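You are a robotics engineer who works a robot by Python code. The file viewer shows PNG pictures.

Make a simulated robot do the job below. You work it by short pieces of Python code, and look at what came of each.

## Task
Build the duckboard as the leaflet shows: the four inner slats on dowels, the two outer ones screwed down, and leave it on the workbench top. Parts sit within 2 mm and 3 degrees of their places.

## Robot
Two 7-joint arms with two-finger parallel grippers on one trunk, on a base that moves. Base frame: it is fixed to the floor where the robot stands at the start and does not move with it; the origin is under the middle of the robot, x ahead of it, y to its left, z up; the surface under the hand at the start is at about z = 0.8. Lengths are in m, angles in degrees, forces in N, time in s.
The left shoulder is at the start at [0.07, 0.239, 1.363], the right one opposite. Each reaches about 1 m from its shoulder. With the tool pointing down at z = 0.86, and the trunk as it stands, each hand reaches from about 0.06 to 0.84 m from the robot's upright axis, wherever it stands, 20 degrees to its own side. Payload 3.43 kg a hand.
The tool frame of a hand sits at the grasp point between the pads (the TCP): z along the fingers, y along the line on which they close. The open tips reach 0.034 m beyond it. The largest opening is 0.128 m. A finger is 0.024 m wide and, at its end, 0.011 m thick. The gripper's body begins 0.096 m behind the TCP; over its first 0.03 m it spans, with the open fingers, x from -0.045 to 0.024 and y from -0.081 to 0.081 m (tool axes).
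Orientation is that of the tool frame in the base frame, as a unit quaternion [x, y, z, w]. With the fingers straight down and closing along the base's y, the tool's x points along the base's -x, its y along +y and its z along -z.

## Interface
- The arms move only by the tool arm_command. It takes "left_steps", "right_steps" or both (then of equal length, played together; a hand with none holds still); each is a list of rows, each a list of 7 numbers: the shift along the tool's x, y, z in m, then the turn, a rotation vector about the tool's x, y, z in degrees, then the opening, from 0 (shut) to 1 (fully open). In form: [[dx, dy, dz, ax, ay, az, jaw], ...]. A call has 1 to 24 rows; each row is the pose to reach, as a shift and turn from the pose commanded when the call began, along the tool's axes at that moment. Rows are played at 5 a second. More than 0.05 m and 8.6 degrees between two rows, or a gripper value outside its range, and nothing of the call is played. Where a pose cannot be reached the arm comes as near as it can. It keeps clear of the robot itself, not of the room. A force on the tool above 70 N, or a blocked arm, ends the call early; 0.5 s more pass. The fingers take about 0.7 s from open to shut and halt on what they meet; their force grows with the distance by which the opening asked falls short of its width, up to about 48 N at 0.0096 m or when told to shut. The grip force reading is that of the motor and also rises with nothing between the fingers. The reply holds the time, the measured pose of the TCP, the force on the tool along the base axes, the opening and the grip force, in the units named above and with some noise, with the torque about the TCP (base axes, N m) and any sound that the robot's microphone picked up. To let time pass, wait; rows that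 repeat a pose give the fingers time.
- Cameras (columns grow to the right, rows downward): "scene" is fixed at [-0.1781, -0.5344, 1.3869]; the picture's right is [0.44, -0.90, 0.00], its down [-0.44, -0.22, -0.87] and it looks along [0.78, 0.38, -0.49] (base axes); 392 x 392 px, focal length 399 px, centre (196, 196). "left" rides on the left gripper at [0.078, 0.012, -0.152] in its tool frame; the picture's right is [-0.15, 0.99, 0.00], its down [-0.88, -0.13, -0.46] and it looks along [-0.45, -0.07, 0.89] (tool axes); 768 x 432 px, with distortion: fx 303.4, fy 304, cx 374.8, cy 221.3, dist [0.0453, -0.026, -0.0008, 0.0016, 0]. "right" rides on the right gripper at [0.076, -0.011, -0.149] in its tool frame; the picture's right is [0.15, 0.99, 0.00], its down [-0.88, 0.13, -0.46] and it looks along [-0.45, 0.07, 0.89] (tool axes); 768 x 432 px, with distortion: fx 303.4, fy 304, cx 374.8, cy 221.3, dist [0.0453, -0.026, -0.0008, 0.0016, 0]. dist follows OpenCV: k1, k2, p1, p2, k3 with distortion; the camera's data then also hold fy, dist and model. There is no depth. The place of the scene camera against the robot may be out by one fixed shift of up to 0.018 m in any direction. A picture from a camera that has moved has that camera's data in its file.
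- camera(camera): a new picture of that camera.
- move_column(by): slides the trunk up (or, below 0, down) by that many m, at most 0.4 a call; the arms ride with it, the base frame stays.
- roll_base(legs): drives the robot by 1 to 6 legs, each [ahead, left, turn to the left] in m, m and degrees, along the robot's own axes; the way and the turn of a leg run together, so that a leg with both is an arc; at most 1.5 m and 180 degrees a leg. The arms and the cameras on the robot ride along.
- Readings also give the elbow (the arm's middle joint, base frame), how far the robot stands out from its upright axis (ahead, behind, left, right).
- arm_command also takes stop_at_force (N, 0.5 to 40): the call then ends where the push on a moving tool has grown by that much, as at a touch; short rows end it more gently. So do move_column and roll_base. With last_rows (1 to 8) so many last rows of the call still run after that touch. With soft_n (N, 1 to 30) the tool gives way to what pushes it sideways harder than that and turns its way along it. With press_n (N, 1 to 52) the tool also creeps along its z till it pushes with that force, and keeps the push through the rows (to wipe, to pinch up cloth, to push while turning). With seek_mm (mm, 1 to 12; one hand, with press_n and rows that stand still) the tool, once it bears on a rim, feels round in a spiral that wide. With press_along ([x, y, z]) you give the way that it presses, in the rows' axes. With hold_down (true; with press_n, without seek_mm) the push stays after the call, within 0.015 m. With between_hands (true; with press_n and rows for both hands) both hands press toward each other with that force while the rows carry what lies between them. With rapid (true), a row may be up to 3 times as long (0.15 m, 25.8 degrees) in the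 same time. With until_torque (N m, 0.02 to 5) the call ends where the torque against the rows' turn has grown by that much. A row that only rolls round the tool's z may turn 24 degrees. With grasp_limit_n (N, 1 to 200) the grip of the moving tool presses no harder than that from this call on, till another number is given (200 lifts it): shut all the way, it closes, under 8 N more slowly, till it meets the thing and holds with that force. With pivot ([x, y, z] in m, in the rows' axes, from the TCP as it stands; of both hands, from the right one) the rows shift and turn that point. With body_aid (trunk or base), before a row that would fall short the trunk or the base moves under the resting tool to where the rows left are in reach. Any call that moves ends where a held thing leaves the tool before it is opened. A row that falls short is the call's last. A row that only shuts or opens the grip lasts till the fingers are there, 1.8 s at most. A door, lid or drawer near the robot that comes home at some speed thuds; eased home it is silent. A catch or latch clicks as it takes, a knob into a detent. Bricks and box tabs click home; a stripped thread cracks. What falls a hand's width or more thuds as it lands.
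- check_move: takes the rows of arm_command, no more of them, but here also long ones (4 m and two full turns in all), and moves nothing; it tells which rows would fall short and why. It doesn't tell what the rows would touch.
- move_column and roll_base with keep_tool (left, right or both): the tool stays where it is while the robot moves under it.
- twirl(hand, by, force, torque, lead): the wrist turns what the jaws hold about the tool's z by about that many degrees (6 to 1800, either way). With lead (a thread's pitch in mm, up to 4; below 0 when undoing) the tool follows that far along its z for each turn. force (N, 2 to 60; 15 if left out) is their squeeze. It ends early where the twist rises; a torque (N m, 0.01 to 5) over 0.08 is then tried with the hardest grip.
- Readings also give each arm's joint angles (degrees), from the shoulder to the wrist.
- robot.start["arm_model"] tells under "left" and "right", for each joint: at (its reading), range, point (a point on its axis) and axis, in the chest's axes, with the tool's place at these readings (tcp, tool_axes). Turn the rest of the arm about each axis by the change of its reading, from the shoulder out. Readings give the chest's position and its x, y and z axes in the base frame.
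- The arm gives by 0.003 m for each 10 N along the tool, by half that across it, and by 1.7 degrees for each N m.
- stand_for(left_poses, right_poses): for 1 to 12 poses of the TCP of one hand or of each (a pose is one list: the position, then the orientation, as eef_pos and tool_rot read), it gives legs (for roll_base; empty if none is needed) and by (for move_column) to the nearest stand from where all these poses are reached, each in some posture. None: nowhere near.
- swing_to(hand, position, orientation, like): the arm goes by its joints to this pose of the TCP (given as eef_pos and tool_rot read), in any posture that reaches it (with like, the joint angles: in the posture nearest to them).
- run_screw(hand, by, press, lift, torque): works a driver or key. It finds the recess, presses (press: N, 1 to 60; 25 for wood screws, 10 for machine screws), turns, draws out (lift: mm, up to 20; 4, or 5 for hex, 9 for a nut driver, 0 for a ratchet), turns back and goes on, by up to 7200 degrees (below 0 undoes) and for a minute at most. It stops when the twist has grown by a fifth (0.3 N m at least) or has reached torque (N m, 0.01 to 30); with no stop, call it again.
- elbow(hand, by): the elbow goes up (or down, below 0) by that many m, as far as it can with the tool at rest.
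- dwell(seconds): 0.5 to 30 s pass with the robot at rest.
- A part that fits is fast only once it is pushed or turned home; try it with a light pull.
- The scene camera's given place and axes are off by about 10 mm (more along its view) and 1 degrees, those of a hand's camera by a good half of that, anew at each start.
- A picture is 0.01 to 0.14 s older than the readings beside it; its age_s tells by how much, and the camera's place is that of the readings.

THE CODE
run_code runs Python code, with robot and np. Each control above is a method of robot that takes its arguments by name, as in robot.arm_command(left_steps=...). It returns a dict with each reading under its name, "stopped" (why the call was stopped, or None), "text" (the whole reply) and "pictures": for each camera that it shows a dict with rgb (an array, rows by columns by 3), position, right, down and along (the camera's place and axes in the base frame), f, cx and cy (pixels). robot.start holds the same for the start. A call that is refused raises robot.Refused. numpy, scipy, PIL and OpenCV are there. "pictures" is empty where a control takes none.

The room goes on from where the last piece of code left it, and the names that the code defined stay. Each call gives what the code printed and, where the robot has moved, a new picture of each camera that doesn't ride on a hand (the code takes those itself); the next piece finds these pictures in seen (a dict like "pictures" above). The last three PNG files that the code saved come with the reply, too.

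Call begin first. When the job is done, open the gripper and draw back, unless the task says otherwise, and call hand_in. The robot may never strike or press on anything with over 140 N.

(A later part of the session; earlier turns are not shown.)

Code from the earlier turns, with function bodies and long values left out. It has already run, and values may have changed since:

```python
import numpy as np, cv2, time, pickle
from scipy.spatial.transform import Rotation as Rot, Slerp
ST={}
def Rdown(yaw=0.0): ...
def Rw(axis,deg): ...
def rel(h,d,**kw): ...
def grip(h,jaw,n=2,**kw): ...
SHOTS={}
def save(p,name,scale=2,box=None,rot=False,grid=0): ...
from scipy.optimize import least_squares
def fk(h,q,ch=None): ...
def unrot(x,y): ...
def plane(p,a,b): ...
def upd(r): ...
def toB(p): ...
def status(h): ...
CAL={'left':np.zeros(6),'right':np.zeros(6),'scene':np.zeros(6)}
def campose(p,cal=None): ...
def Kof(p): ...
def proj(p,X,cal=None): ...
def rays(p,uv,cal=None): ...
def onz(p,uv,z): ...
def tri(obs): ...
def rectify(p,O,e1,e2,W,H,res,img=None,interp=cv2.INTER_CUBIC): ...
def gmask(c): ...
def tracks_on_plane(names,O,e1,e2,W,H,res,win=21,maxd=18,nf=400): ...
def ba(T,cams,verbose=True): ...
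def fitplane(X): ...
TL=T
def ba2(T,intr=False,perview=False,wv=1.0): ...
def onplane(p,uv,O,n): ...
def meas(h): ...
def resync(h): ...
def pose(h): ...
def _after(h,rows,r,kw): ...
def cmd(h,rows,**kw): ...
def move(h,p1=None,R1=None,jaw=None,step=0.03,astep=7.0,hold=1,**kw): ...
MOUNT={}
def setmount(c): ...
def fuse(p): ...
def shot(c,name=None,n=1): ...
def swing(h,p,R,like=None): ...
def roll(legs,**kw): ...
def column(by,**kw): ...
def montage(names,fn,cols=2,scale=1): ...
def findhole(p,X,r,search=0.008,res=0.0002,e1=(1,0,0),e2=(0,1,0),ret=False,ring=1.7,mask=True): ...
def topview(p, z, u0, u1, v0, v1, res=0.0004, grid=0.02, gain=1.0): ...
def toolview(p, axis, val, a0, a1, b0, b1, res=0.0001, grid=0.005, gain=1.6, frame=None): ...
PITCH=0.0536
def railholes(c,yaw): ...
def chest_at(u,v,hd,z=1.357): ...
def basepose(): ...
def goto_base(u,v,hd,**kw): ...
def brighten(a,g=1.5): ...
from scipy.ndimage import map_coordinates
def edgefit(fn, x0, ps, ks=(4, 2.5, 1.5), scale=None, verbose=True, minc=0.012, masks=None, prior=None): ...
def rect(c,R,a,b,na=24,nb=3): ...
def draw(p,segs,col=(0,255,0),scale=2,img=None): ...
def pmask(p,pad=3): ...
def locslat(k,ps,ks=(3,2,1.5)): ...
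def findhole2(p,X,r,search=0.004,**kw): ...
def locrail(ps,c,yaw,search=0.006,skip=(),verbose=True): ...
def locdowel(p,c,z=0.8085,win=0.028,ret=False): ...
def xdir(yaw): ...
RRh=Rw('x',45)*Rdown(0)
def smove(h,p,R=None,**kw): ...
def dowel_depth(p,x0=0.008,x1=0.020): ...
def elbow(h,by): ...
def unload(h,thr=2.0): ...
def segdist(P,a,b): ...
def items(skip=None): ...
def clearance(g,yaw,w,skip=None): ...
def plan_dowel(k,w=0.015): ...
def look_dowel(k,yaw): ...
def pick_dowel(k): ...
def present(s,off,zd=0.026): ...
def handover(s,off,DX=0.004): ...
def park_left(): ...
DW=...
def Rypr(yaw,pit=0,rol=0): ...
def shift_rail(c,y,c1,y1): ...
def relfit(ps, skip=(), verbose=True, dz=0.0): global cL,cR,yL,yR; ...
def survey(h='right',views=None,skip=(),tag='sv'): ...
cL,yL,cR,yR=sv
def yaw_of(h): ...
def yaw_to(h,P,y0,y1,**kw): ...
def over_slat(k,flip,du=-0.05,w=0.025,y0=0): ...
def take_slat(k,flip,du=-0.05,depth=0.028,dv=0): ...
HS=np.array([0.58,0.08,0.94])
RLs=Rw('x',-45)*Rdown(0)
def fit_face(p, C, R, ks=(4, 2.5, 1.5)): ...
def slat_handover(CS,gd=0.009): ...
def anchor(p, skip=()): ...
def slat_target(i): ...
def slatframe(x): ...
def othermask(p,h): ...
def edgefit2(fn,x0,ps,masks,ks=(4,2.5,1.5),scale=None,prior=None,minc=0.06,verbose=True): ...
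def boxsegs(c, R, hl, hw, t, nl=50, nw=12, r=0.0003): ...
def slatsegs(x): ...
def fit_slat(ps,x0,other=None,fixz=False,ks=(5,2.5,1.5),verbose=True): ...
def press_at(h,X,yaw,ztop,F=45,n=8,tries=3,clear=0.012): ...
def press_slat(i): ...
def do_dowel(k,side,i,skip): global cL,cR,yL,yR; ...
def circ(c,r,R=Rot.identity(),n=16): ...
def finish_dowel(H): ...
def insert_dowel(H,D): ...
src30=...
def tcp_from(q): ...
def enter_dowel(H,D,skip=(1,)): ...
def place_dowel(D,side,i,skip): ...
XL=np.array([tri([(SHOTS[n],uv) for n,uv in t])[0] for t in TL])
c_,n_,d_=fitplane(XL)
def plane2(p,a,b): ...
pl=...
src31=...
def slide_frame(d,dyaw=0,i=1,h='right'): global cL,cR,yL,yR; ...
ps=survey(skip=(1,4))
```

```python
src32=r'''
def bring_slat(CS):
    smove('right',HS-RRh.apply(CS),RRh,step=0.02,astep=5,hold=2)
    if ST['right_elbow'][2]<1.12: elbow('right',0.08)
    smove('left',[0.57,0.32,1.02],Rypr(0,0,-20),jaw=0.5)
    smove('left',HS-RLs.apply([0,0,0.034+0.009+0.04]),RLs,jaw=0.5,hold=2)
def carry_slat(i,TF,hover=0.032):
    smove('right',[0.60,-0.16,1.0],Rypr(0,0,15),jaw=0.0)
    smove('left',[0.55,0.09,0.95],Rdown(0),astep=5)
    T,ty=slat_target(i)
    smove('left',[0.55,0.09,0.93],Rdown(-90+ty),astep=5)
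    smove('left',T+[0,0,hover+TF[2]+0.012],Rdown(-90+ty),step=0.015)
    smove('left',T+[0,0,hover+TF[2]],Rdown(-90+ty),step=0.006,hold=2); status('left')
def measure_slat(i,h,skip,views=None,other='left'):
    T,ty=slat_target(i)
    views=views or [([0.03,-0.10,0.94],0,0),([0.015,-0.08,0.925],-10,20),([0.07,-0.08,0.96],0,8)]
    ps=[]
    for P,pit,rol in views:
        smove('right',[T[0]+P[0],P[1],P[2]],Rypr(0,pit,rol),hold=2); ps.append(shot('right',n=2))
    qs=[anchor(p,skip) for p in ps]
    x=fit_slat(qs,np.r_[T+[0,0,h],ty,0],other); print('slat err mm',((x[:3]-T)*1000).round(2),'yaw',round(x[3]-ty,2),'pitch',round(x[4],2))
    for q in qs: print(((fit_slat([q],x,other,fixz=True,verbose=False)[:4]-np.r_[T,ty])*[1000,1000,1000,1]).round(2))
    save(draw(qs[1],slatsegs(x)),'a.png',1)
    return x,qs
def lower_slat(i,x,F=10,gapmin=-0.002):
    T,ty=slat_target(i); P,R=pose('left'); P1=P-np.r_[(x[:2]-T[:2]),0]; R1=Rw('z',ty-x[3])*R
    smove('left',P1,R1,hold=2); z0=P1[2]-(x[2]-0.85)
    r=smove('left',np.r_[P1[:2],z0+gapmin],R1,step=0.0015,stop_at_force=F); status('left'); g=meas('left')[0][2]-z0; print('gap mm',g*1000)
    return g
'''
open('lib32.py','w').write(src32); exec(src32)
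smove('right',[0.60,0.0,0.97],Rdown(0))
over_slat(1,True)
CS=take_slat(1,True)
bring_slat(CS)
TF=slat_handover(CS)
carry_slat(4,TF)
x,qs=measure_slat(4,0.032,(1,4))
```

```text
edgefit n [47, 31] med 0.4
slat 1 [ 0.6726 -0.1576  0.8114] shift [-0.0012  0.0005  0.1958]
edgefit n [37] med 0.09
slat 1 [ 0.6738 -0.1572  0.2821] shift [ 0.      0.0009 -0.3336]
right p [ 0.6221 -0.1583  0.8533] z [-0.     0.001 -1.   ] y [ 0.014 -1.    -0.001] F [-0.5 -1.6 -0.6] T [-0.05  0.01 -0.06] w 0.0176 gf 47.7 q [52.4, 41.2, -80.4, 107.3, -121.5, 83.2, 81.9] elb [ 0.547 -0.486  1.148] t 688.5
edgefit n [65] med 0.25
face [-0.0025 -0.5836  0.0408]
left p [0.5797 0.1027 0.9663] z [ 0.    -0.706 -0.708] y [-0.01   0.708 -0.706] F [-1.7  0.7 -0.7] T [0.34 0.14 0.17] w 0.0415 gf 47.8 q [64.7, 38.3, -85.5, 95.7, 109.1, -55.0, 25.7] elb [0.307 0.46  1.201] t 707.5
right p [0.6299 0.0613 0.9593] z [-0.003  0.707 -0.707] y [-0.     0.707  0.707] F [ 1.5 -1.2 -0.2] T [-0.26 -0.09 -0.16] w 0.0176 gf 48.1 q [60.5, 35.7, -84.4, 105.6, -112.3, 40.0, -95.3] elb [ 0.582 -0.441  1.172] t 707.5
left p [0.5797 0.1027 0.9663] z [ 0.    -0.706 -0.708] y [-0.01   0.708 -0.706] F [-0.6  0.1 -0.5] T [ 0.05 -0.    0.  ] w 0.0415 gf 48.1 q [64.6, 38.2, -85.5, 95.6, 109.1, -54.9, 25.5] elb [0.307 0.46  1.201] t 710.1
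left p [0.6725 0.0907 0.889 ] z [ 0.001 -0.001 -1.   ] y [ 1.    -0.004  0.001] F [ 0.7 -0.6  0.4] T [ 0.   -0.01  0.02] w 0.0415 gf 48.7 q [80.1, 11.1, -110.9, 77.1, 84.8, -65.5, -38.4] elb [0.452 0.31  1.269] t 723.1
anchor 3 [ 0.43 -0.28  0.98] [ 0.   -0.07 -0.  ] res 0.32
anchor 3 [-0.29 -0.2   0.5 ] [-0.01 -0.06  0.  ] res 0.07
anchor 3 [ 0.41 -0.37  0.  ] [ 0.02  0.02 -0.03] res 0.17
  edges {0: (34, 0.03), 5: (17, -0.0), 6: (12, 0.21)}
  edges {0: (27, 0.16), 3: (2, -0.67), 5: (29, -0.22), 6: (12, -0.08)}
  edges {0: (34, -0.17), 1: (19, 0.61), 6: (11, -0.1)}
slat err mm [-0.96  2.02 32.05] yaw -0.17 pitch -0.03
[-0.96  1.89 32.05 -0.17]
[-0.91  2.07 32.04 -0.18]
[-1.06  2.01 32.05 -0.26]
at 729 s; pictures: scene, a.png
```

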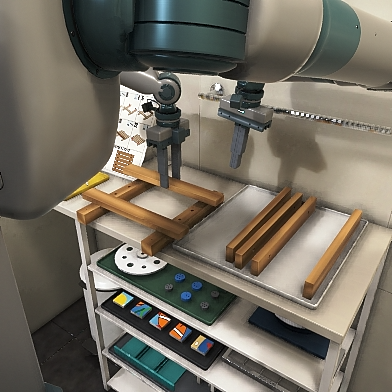

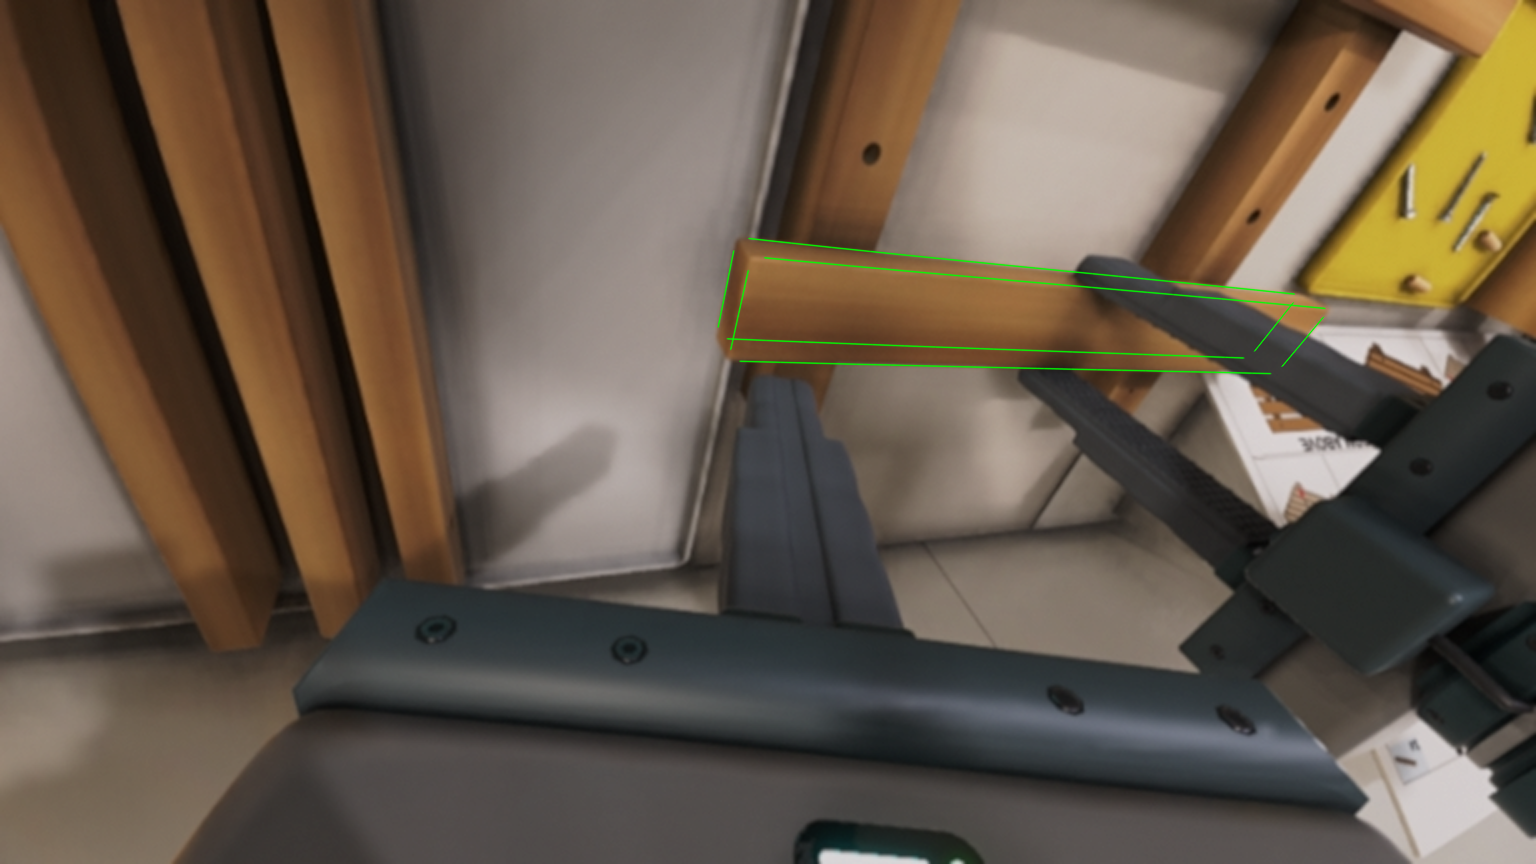

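```python
g=lower_slat(4,x)
x2,qs=measure_slat(4,0.018+g,(1,4))
```

```text
STOPPED left stopped in row 11 (left hand): the force on the tool changed by as much as was asked; the commanded pose now lies on the row's line, as far along as the tool got
left p [0.673  0.0888 0.8824] z [ 0.003  0.    -1.   ] y [1.    0.001 0.003] F [-0.6 -1.   0.7] T [-0.02  0.01 -0.07] w 0.0415 gf 48.5 q [79.1, 10.6, -110.7, 75.8, 84.2, -65.3, -38.5] elb [0.449 0.304 1.264] t 732.2
gap mm 7.448164640111776
anchor 3 [ 1.23 -0.89  0.38] [ 0.02 -0.04  0.06] res 0.38
anchor 4 [ 0.61 -0.71  0.03] [-0.01 -0.06  0.05] res 0.51
anchor 2 [ 1.07 -0.36 -0.15] [0.02 0.03 0.  ] res 0.11
  edges {0: (41, 0.06), 5: (14, -0.47), 6: (8, -0.18)}
  edges {0: (28, -0.01), 3: (2, 0.21), 5: (13, -0.7), 6: (12, 0.02)}
  edges {0: (34, 0.1), 1: (18, 0.24), 6: (8, -0.09)}
slat err mm [-0.34  0.08 23.77] yaw 0.07 pitch -0.09
[-0.32  3.04 23.76  0.15]
[-0.14  0.01 23.76 -0.05]
[-0.47  0.65 23.77  0.06]
at 738 s; pictures: scene, a.png
```

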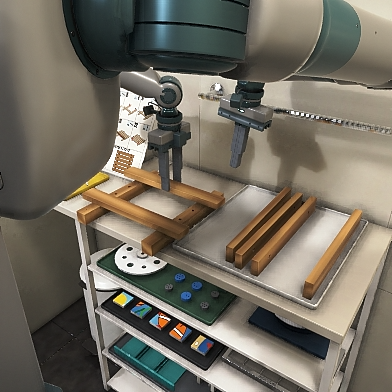

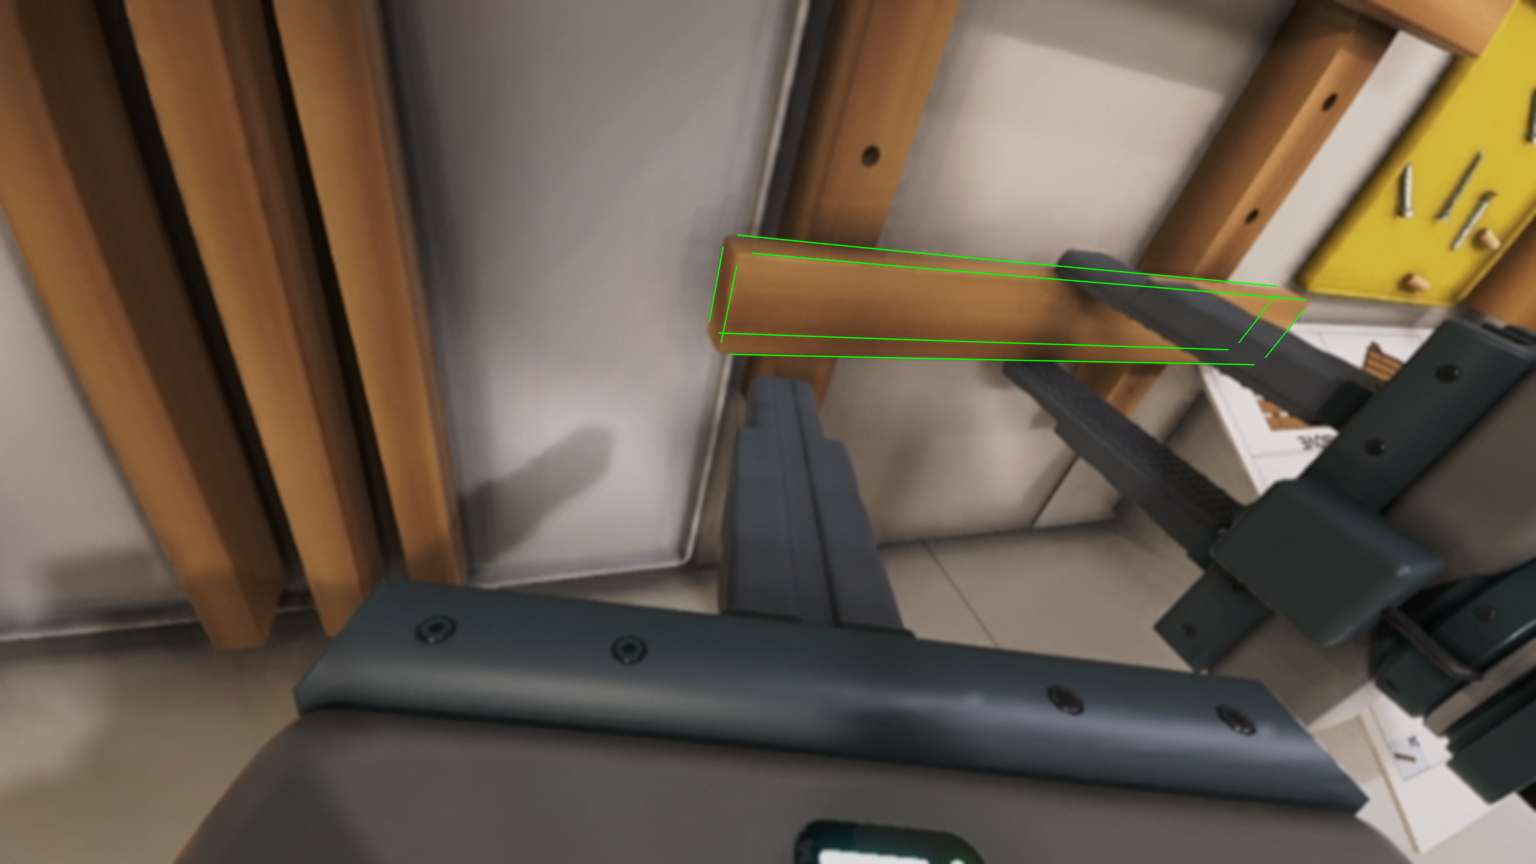

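```python
smove('right',[0.60,-0.16,0.97],Rypr(0,0,5))
grip('left',0.42,n=3); rel('left',[0,0,0.025],step=0.01); grip('left',0.0,n=3)
press_slat(4)
ps=survey(skip=(1,4)); qs=[anchor(p,(1,4)) for p in ps]
for i in (1,4):
    T,ty=slat_target(i); x=fit_slat(qs,np.r_[T+[0,0,0.018],ty,0],verbose=False); print(i,((x[:3]-T)*1000).round(2),x[3:].round(2),round(ty,2))
save(ps[1],'a.png',2,rot=True)
```

```text
STOPPED left stopped in row 8 (left hand): the force on the tool changed by as much as was asked; the commanded pose now lies on the row's line, as far along as the tool got
left gap before 4.9 now -0.1 F 49
STOPPED left stopped in row 12 (left hand): the force on the tool changed by as much as was asked; the commanded pose now lies on the row's line, as far along as the tool got
left gap before 0.4 now 0.2 F 45
move off by 0.0044 0.1
STOPPED right stopped in row 12 (right hand): the force on the tool changed by as much as was asked; the commanded pose now lies on the row's line, as far along as the tool got
right gap before -0.8 now -1.0 F 45
L [0.5939 0.2054] -0.3 R [ 0.593  -0.0249] -0.36 n [6, 6, 4, 5] spacing [230.18 230.24 230.3  230.36 230.41 230.47] skew -0.23
anchor 6 [ 0.15 -0.51  0.68] [ 0.   -0.02  0.02] res 0.2
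anchor 6 [ 0.38 -0.5   0.48] [ 0.04  0.01 -0.02] res 0.22
anchor 4 [ 0.16 -0.29  0.67] [ 0.01  0.01 -0.06] res 0.28
anchor 5 [-1.   -0.65 -0.18] [ 0.02 -0.06  0.01] res 0.13
1 [ 0.03  0.08 17.45] [-0.21  0.07] -0.23
4 [ 0.13 -0.24 17.68] [-0.15  0.23] -0.23
at 783 s; pictures: scene, a.png
```

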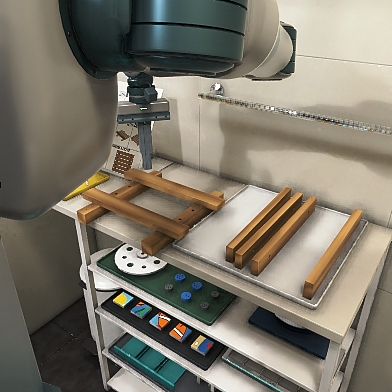

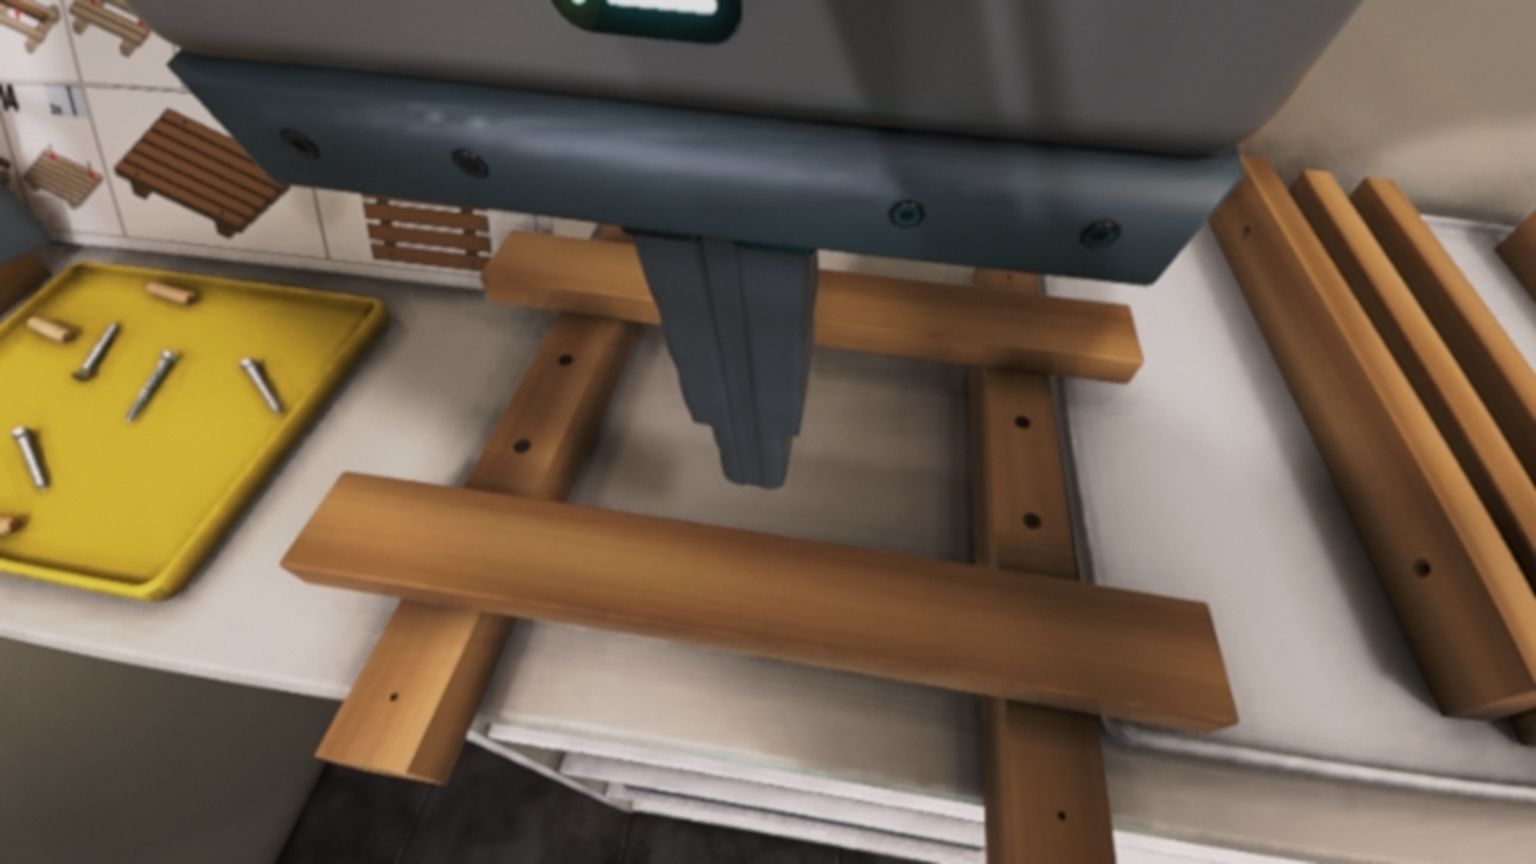

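```python
src33=r'''
SP=0.2302
PLACED=[1,4]; FILLED=[1,4]
def setboard(b):
    global cL,yL,cR,yR,BD
    BD=np.array(b,float); d=Rw('z',b[2]).apply([0,SP/2,0]); c=np.array([b[0],b[1],0.832]); cL,cR,yL,yR=c+d,c-d,b[2],b[2]
def board_feats(p,other=None,k=2.5,placed=None):
    # hole and silhouette observations in board coordinates
    Rb=Rw('z',BD[2]); cb=np.array([BD[0],BD[1],0.832]); H=[];E=[]
    placed=PLACED if placed is None else placed
    for c,y in[(cL,yL),(cR,yR)]:
        for i,X in enumerate(railholes(c,y)):
            if i in FILLED or i in placed: continue
            Y,mx=findhole2(p,X,0.004 if 0<i<5 else 0.0015,search=0.004)
            if mx>0.88: H.append((Rb.inv().apply(X-cb),proj(p,Y)))
    m=pmask(p) if other is None else othermask(p,other); g=cv2.GaussianBlur(p['rgb'].astype(np.float32),(0,0),0.6)+15; o,_=campose(p)
    def occluded(P,me):
        occ=np.zeros(len(P),bool)
        for j in placed:
            if j==me: continue
            for zz in(0.8325,0.841,0.85):
                t=(zz-P[:,2])/(o[2]-P[:,2]); Q=Rb.inv().apply(P+t[:,None]*(o-P)-cb)
                occ|=(t>0)&(np.abs(Q[:,0]-PITCH*(j-2.5))<0.023)&(np.abs(Q[:,1])<0.172)
        return occ
    for i in placed:
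        T=cb+Rb.apply([PITCH*(i-2.5),0,0.018])
        for kk,s in enumerate(slatsegs(np.r_[T,BD[2],0])):
            if ((o-s[0])@s[3])*((o-s[0])@s[4])>=0: continue
            n_=s[2]//3 if s[2]>20 else 6; t=(np.arange(n_)+0.5)/n_; P=s[0]+t[:,None]*(s[1]-s[0]); D=(s[1]-s[0])/np.linalg.norm(s[1]-s[0])
            uv=proj(p,P); t=proj(p,P+D*0.001)-uv; t/=np.linalg.norm(t,axis=1)[:,None]+1e-9; n=np.c_[-t[:,1],t[:,0]]
            ok=(uv[:,0]>6)&(uv[:,0]<761)&(uv[:,1]>6)&(uv[:,1]<425)&~occluded(P,i)
            ok[ok]=m[uv[ok,1].astype(int),uv[ok,0].astype(int)]>0
            ss=np.arange(-k-0.5,k+0.51,0.25); Q=uv[:,None,:]+ss[None,:,None]*n[:,None,:]
            prof=np.stack([np.mean([map_coordinates(g[...,c],[Q[...,1]+a*t[:,None,1],Q[...,0]+a*t[:,None,0]],order=3,prefilter=False,mode='nearest') for a in(-1,0,1)],0) for c in range(3)],-1)
            mag=np.linalg.norm(prof[:,4:]-prof[:,:-4],axis=2)/np.linalg.norm(prof.mean(1),axis=1)[:,None]; sc=ss[2:-2]
            j=mag.argmax(1); ok&=(j>0)&(j<len(sc)-1)&(mag.max(1)>0.08); j=np.clip(j,1,len(sc)-2); ii=np.arange(len(j))
            den=mag[ii,j-1]-2*mag[ii,j]+mag[ii,j+1]; off=sc[j]+0.125*(mag[ii,j-1]-mag[ii,j+1])/np.where(den==0,-1,den)
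            for a in np.where(ok)[0]: E.append((Rb.inv().apply(P[a]-cb),uv[a]+off[a]*n[a],n[a]))
    return H,E
def feat_res(p,F,b,d):
    H,E=F; Rb=Rw('z',b[2]); cb=np.array([b[0],b[1],0.832]); cal=CAL[p['cam']]+d; r=[]
    if H: r.append((proj(p,cb+Rb.apply(np.array([h[0] for h in H])),cal)-np.array([h[1] for h in H])).ravel()/0.25)
    if E: r.append(((proj(p,cb+Rb.apply(np.array([e[0] for e in E])),cal)-np.array([e[1] for e in E]))*np.array([e[2] for e in E])).sum(1)/0.6)
    return np.concatenate(r) if r else np.zeros(0)
PRI=np.array([.0006]*3+[.001]*3)
def shifted(p,d):
    o1,M1=campose(p,CAL[p['cam']]+d); o0,M0=campose(p); q=dict(p)
    Mn=np.array([p['right'],p['down'],p['along']]).T; M2=M1@M0.T@Mn
    q['right'],q['down'],q['along']=M2.T; q['position']=o1-M2@CAL[p['cam']][:3]; return q
def anchor(p,skip=None,other=None,verbose=True):
    F=board_feats(p,other)
    s=least_squares(lambda d:np.r_[feat_res(p,F,BD,d),d/PRI],np.zeros(6),loss='cauchy',f_scale=1.5,x_scale=0.001)
    if verbose: print('anchor',len(F[0]),len(F[1]),(s.x[:3]*1000).round(2),np.degrees(s.x[3:]).round(2),'med',np.median(np.abs(s.fun)).round(2))
    return shifted(p,s.x)
def boardfit(ps,ks=(5,2.5)):
    for k in ks:
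        Fs=[board_feats(p,k=k) for p in ps]
        s=least_squares(lambda x:np.concatenate([np.r_[feat_res(p,F,x[:3],x[3+6*j:9+6*j]),x[3+6*j:9+6*j]/PRI] for j,(p,F) in enumerate(zip(ps,Fs))]),np.r_[BD,np.zeros(6*len(ps))],loss='soft_l1',x_scale=np.r_[.001,.001,.2,np.ones(6*len(ps))*.001])
        setboard(s.x[:3])
    print('board',BD,[(len(F[0]),len(F[1])) for F in Fs],'med',np.median(np.abs(s.fun)).round(2))
def survey(h='right',views=None,skip=(),tag='sv'):
    views=views or [([-0.008,-0.005,0.95],0,0),([-0.05,0,0.93],0,-10),([0.005,-0.04,0.97],-60,5),([0.005,0.02,0.96],50,5)]
    ps=[]
    for i,(P,yaw,pit) in enumerate(views):
        smove(h,np.array(P)+[BD[0],BD[1],0],Rypr(yaw,pit),hold=2); ps.append(shot(h,tag+str(i),n=2))
    boardfit(ps); return ps
def place_dowel(D,side,i,skip=None):
    if ST['right_elbow'][2]<1.14: elbow('right',0.08)
    smove('right',[0.58,0.09,0.95],Rdown(0),hold=2); p=shot('right'); b0=BD.copy(); boardfit([p])
    if np.linalg.norm(BD[:2]-b0[:2])<0.0012: setboard((BD+b0)/2)
    old=railholes(*((cL,yL) if side=='L' else (cR,yR)))[i]
    Y,mx=findhole2(p,old,0.004,search=0.006); print('hole',old,Y,mx)
    if mx<0.88 or np.linalg.norm(Y-old)>0.002: save(p,'b.png',2); raise Exception('hole moved')
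    if enter_dowel(old,D,skip)<0.003: raise Exception('not entered')
    finish_dowel(old)
'''
open('lib33.py','w').write(src33); exec(src33)
setboard([0.5935,0.0903,-0.26]); boardfit(ps)
D=do_dowel(5,'L',2,None); print(D)
```

```text
board [ 0.5933  0.0904 -0.2634] [(6, 55), (6, 53), (4, 33), (5, 39)] med 0.42
dowel 5 [ 0.6117  0.5058 76.6076  0.0312  0.0083]
plan 76.60755845815547 -1 0.011 0.0011123002846118437
held 0.0061
depth 0.0267 0.011000000000000001
dowel x in right 0.009400000000000002 width 17.0
[0.0046 0.     0.0535]
at 817 s; pictures: scene, a.png
```

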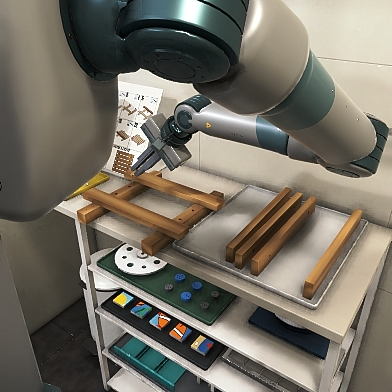

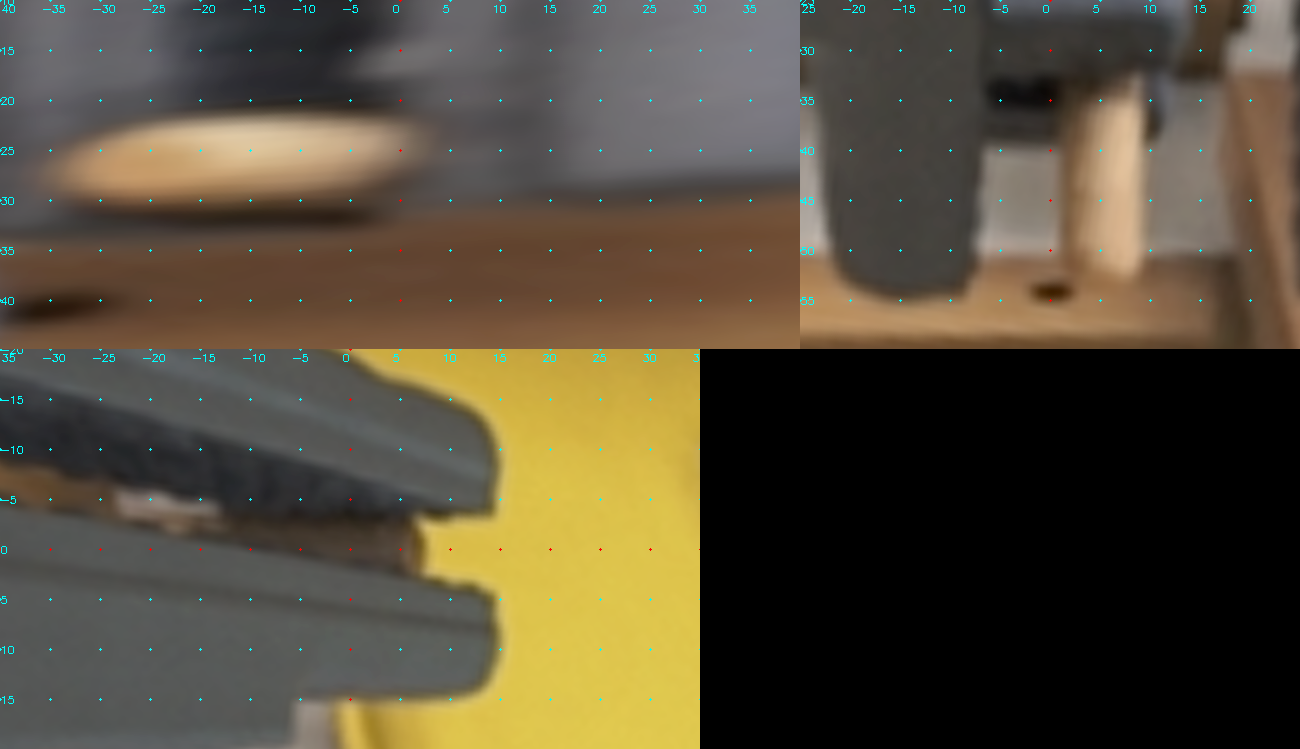

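```python
place_dowel(np.array([0.0054,0,0.053]),'L',2)
FILLED=[1,2,4]
smove('right',[0.58,-0.02,0.98],Rypr(0,0,20),jaw=0.16)
smove('left',[0.58,0.43,0.90],Rypr(0,8),jaw=1.0,hold=2); p=shot('left','y3',n=2)
save(topview(p,0.809,0.47,0.69,0.32,0.56,res=0.00022,grid=0.01),'a.png',1)
for k in DW: print(k,locdowel(p,np.array(DW[k][:2]),z=0.809))
```

```text
elbow None [ 0.6007 -0.3911  1.1969]
board [ 0.5933  0.0902 -0.266 ] [(6, 52)] med 0.37
hole [0.567  0.2055 0.832 ] [0.5672 0.2058 0.832 ] 0.965221643447876
anchor 4 47 [-0.16 -0.07  0.29] [-0.01 -0.06 -0.02] med 0.65
hover err [-0.43  0.02  7.11]
STOPPED right stopped in row 9 (right hand): the force on the tool changed by as much as was asked; the commanded pose now lies on the row's line, as far along as the tool got
depth 0.006900000000000017
right p [0.5728 0.2051 0.8781] z [ 0.    -0.002 -1.   ] y [-0.003  1.    -0.002] F [-1.4  0.5 -3.4] T [ 0.   -0.02 -0.03] w 0.0061 gf 46.0 q [75.9, -8.4, -108.9, 66.5, -97.0, 69.2, -84.5] elb [ 0.567 -0.112  1.238] t 827.8
STOPPED right stopped in row 7 (right hand): the force on the tool changed by as much as was asked; the commanded pose now lies on the row's line, as far along as the tool got
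top 0.024599999999999955
top 0.01 [-3.  -5.8 42.4]
2 [ 0.5009  0.4372 95.7963  0.0304  0.0081]
4 [ 0.5148  0.5098 19.4727  0.0304  0.0078]
6 [ 0.6505  0.4599 79.6484  0.0308  0.0091]
at 842 s; pictures: scene, a.png
```

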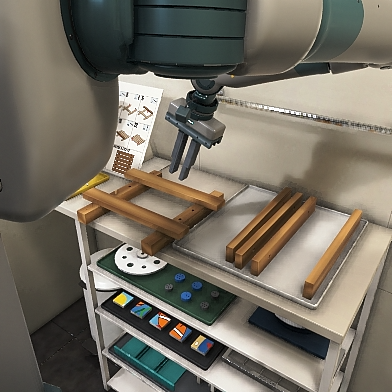

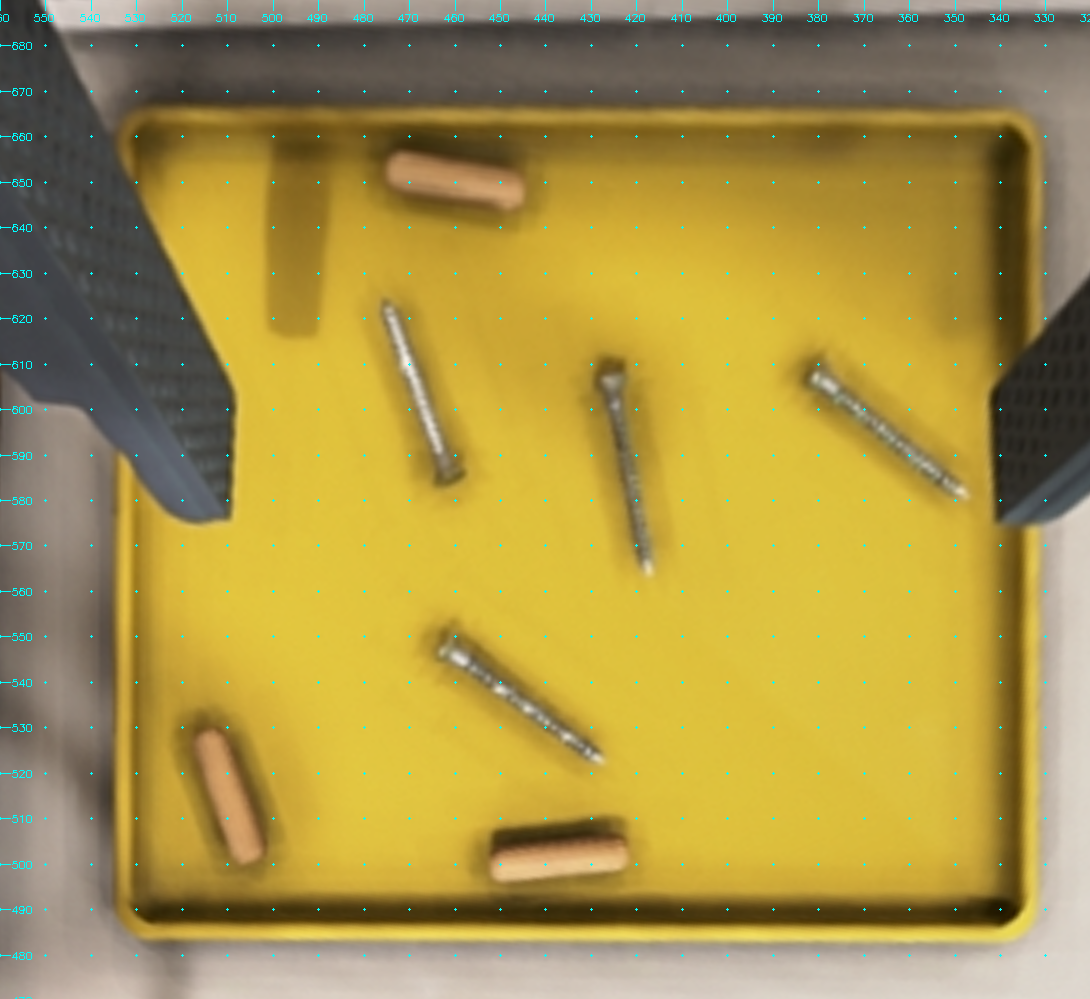

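```python
src34=r'''
def relocate(k,g,yaw,w,dest,yaw1,ang1,wmin,wmax):
    g=np.r_[g[:2],0]; print('clearance',clearance(g,yaw,w,('d',k)))
    smove('left',g+[0,0,0.885],Rdown(yaw),jaw=w/0.128,hold=2)
    smove('left',g+[0,0,0.854],Rdown(yaw),step=0.012,hold=1)
    r=smove('left',g+[0,0,0.8405],Rdown(yaw),step=0.003,stop_at_force=3)
    if meas('left')[0][2]>0.8425: status('left'); raise Exception('landed on something')
    grip('left',0.0,n=3,grasp_limit_n=12); wd=ST['left_width']; print('held',wd)
    if not wmin<wd<wmax: raise Exception('not held')
    off=Rdown(yaw).inv().apply(np.r_[DW[k][:2],0]-g); off[1]=0
    rel('left',[0,0,0.025],step=0.01)
    g1=np.r_[dest,0]-Rdown(yaw1).apply(off)
    smove('left',g1+[0,0,0.865],Rdown(yaw1),step=0.02)
    smove('left',g1+[0,0,0.8408],Rdown(yaw1),step=0.005,stop_at_force=3)
    grip('left',(wd+0.005)/0.128,n=3); grip('left',(wd+0.012)/0.128,n=2); rel('left',[0,0,0.04],step=0.01)
    DW[k]=[dest[0],dest[1],ang1]
'''
open('lib34.py','w').write(src34); exec(src34)
DW[2]=[0.5009,0.4372,95.7]
relocate(2,np.array([0.5009,0.4372])-0.005*xdir(5.7)[:2],5.7,0.037,[0.535,0.372],0,90,0.027,0.032)
D=do_dowel(2,'R',2,None); print(D)
```

```text
clearance 0.003504678392834082
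held 0.0293
dowel 2 [ 0.5357  0.3719 90.089   0.0306  0.0074]
plan 90.0889767190316 1 0.013 0.018925942356872966
held 0.0062
depth 0.02505 0.0099
dowel x in right 0.0038499999999999993 width 7.300000000000001
[0.0046 0.     0.0515]
at 886 s; pictures: scene, a.png
```

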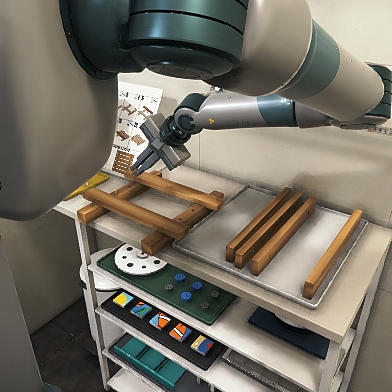

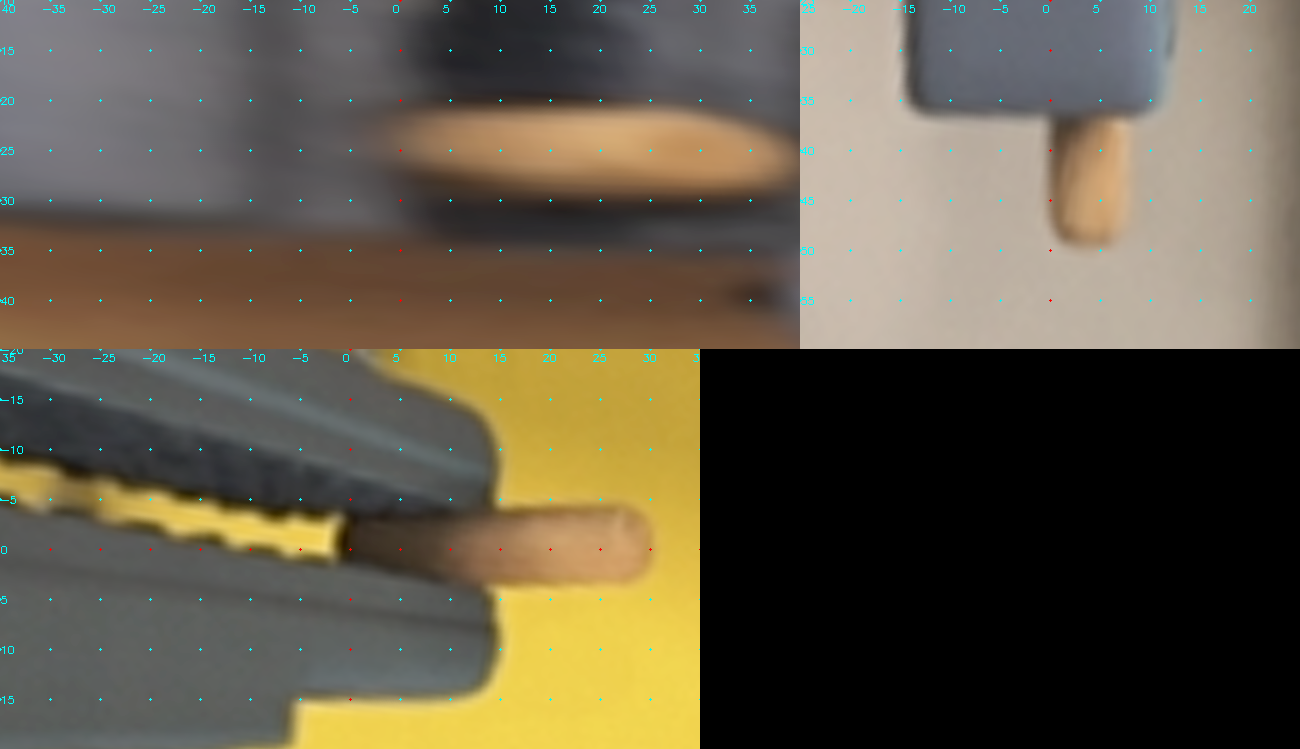

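```python
FILLED=[1,4]
place_dowel(np.array([0.005,0,0.050]),'R',2)
FILLED=[1,2,4]
ps=survey()
smove('right',[0.60,-0.1,0.97],Rdown(0))
over_slat(4,False,du=-0.05)
```

```text
board [ 0.5941  0.0908 -0.3751] [(5, 51)] med 0.47
hole [ 0.5662 -0.0244  0.832 ] [ 0.5669 -0.0246  0.832 ] 0.9681215882301331
anchor 3 43 [-0.88 -0.56  0.88] [-0.02 -0.01 -0.03] med 0.45
hover err [ 0.54 -1.31  6.19]
STOPPED right stopped in row 10 (right hand): the force on the tool changed by as much as was asked; the commanded pose now lies on the row's line, as far along as the tool got
depth 0.006800000000000028
right p [ 0.5702 -0.0253  0.8752] z [ 0.004  0.002 -1.   ] y [-0.001  1.     0.002] F [-0.6  0.  -3.6] T [ 0.01 -0.03  0.  ] w 0.0062 gf 42.6 q [78.8, 21.2, -115.0, 105.0, -109.7, 65.4, -72.4] elb [ 0.628 -0.323  1.263] t 896.1
STOPPED right stopped in row 6 (right hand): the force on the tool changed by as much as was asked; the commanded pose now lies on the row's line, as far along as the tool got
top 0.022700000000000053
top 0.0099 [-2.8 -7.3 42.2]
board [ 0.5941  0.0908 -0.2601] [(4, 54), (5, 50), (3, 31), (3, 42)] med 0.36
edgefit n [38, 27] med 0.18
slat 4 [ 0.6809 -0.2665  0.254 ] shift [-0.     -0.0001 -0.2271]
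edgefit n [26] med 0.14
slat 4 [ 0.6809 -0.2666  0.208 ] shift [ 0.     -0.0002 -0.2731]
at 925 s; pictures: scene, a.png
```

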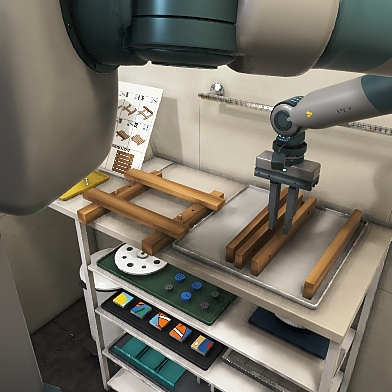

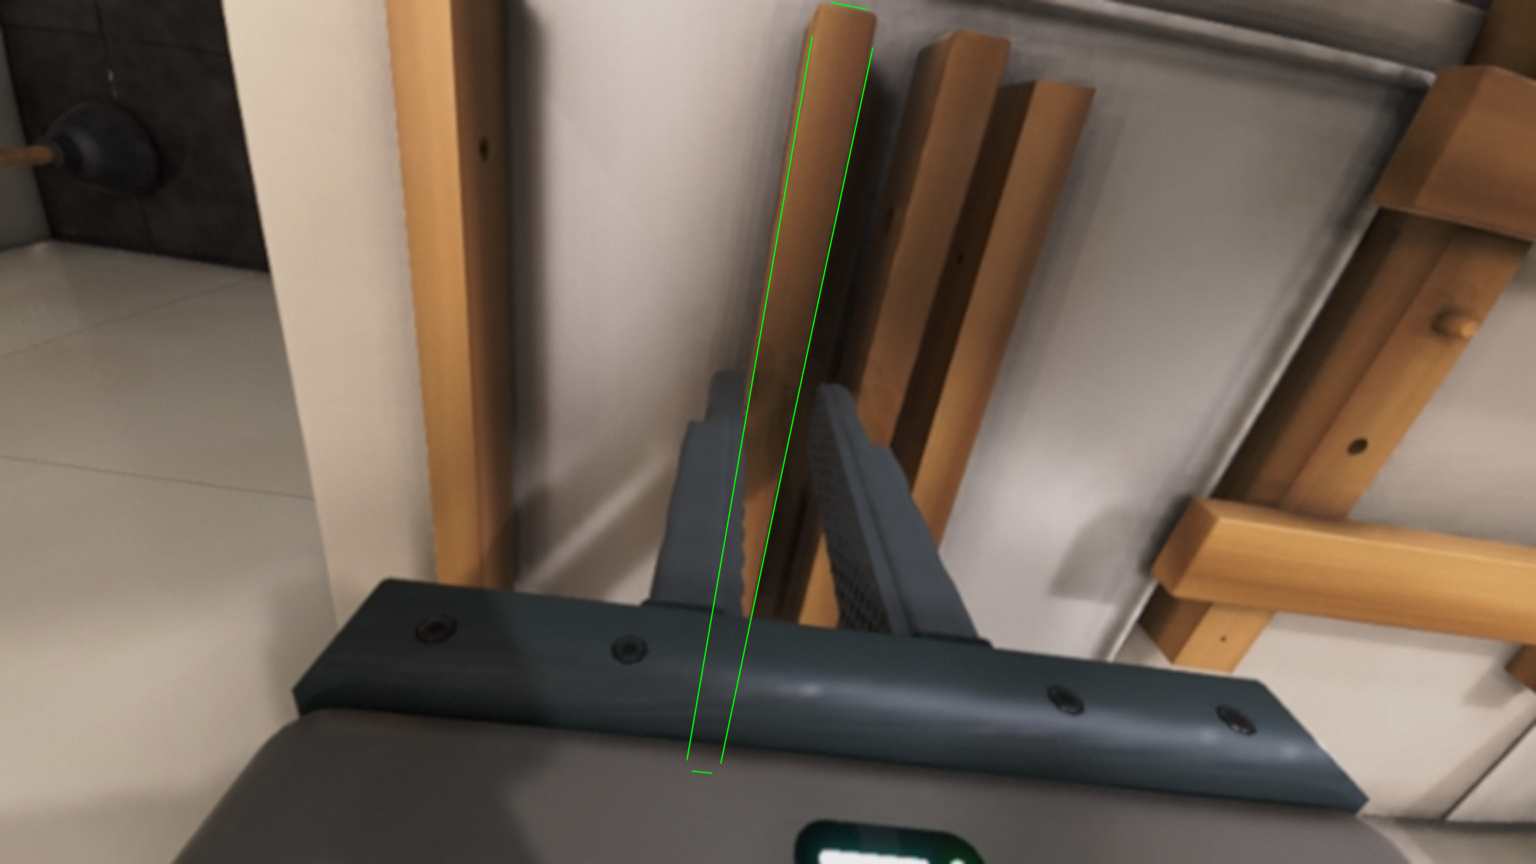

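```python
src35=r'''
def measure_slat(i,h,skip=None,views=None,other='left'):
    T,ty=slat_target(i)
    views=views or [([0.06,-0.10,0.94],0,0),([0.015,-0.08,0.925],-10,20),([0.08,-0.08,0.96],0,8)]
    ps=[]
    for P,pit,rol in views:
        smove('right',[T[0]+P[0],T[1]-0.09+P[1],P[2]],Rypr(0,pit,rol),hold=2); ps.append(shot('right',n=2))
    qs=[anchor(p,other=other) for p in ps]
    x=fit_slat(qs,np.r_[T+[0,0,h],ty,0],other); print('slat err mm',((x[:3]-T)*1000).round(2),'yaw',round(x[3]-ty,2),'pitch',round(x[4],2))
    for q in qs: print(((fit_slat([q],x,other,fixz=True,verbose=False)[:4]-np.r_[T,ty])*[1000,1000,1000,1]).round(2))
    ims=[]
    for q in qs[:2]:
        im=draw(q,slatsegs(x))
        for j in PLACED: draw(q,slatsegs(np.r_[slat_target(j)[0]+[0,0,0.018],ty,0]),(0,255,255),img=im)
        ims.append(im[:640])
    save(np.vstack(ims),'a.png',1)
    return x,qs
'''
open('lib35.py','w').write(src35); exec(src35)
CS=take_slat(4,False)
bring_slat(CS)
TF=slat_handover(CS,gd=0.007)
carry_slat(2,TF)
x,qs=measure_slat(2,0.032)
```

```text
right p [ 0.6309 -0.2666  0.8536] z [-0.002  0.001 -1.   ] y [-0.004  1.     0.001] F [ 0.1 -0.8  2.7] T [0.01 0.52 0.08] w 0.0178 gf 47.9 q [74.8, 52.4, -113.8, 109.9, -113.4, 60.5, -97.5] elb [ 0.563 -0.549  1.268] t 929.2
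edgefit n [69] med 0.29
face [-0.0009  0.1356  0.0413]
left p [0.5805 0.1052 0.9652] z [-0.001 -0.707 -0.707] y [ 0.002  0.707 -0.707] F [ 0.2 -2.9  0.2] T [0.23 0.03 0.16] w 0.0414 gf 47.7 q [66.4, 38.3, -88.7, 94.6, 111.8, -53.3, 22.7] elb [0.307 0.46  1.215] t 943.9
right p [0.5301 0.0611 0.9588] z [-0.002  0.706 -0.708] y [-0.002  0.708  0.706] F [-0.9  1.9 -3. ] T [-0.35  0.08 -0.03] w 0.0178 gf 47.9 q [62.3, 35.2, -95.0, 119.9, -135.7, 40.9, -68.2] elb [ 0.584 -0.436  1.179] t 943.9
left p [0.5805 0.1052 0.9652] z [-0.001 -0.707 -0.707] y [ 0.002  0.707 -0.707] F [-0.3 -0.7  0.7] T [ 0.05 -0.01  0.01] w 0.0414 gf 48.3 q [66.2, 38.2, -88.7, 94.3, 111.8, -53.3, 22.4] elb [0.31  0.461 1.214] t 947.5
left p [0.5674 0.0911 0.891 ] z [ 0.  0. -1.] y [ 1.    -0.004  0.   ] F [-0.4 -0.2  0.6] T [ 0.01 -0.02  0.01] w 0.0414 gf 47.7 q [83.0, 17.7, -117.6, 99.8, 76.6, -62.3, -20.3] elb [0.429 0.358 1.29 ] t 959.2
anchor 2 35 [ 0.37 -0.77  0.09] [ 0.06 -0.07  0.05] med 0.42
anchor 2 39 [-0.16 -0.68  0.01] [-0.01 -0.11  0.01] med 0.47
anchor 2 38 [-0.36 -0.65  0.56] [ 0.02 -0.03  0.03] med 0.45
  edges {0: (33, 0.12), 5: (24, 0.56), 6: (5, -0.46)}
  edges {0: (30, 0.1), 3: (2, 0.02), 5: (26, -0.33), 6: (12, 0.14)}
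  edges {0: (34, -0.14), 1: (32, -0.09), 6: (5, -1.2)}
slat err mm [-0.12  0.38 32.04] yaw -0.02 pitch -0.07
[-0.38  0.77 32.04 -0.08]
[-0.02  0.25 32.03  0.  ]
[-0.02  1.35 32.04 -0.02]
at 965 s; pictures: scene, a.png
```

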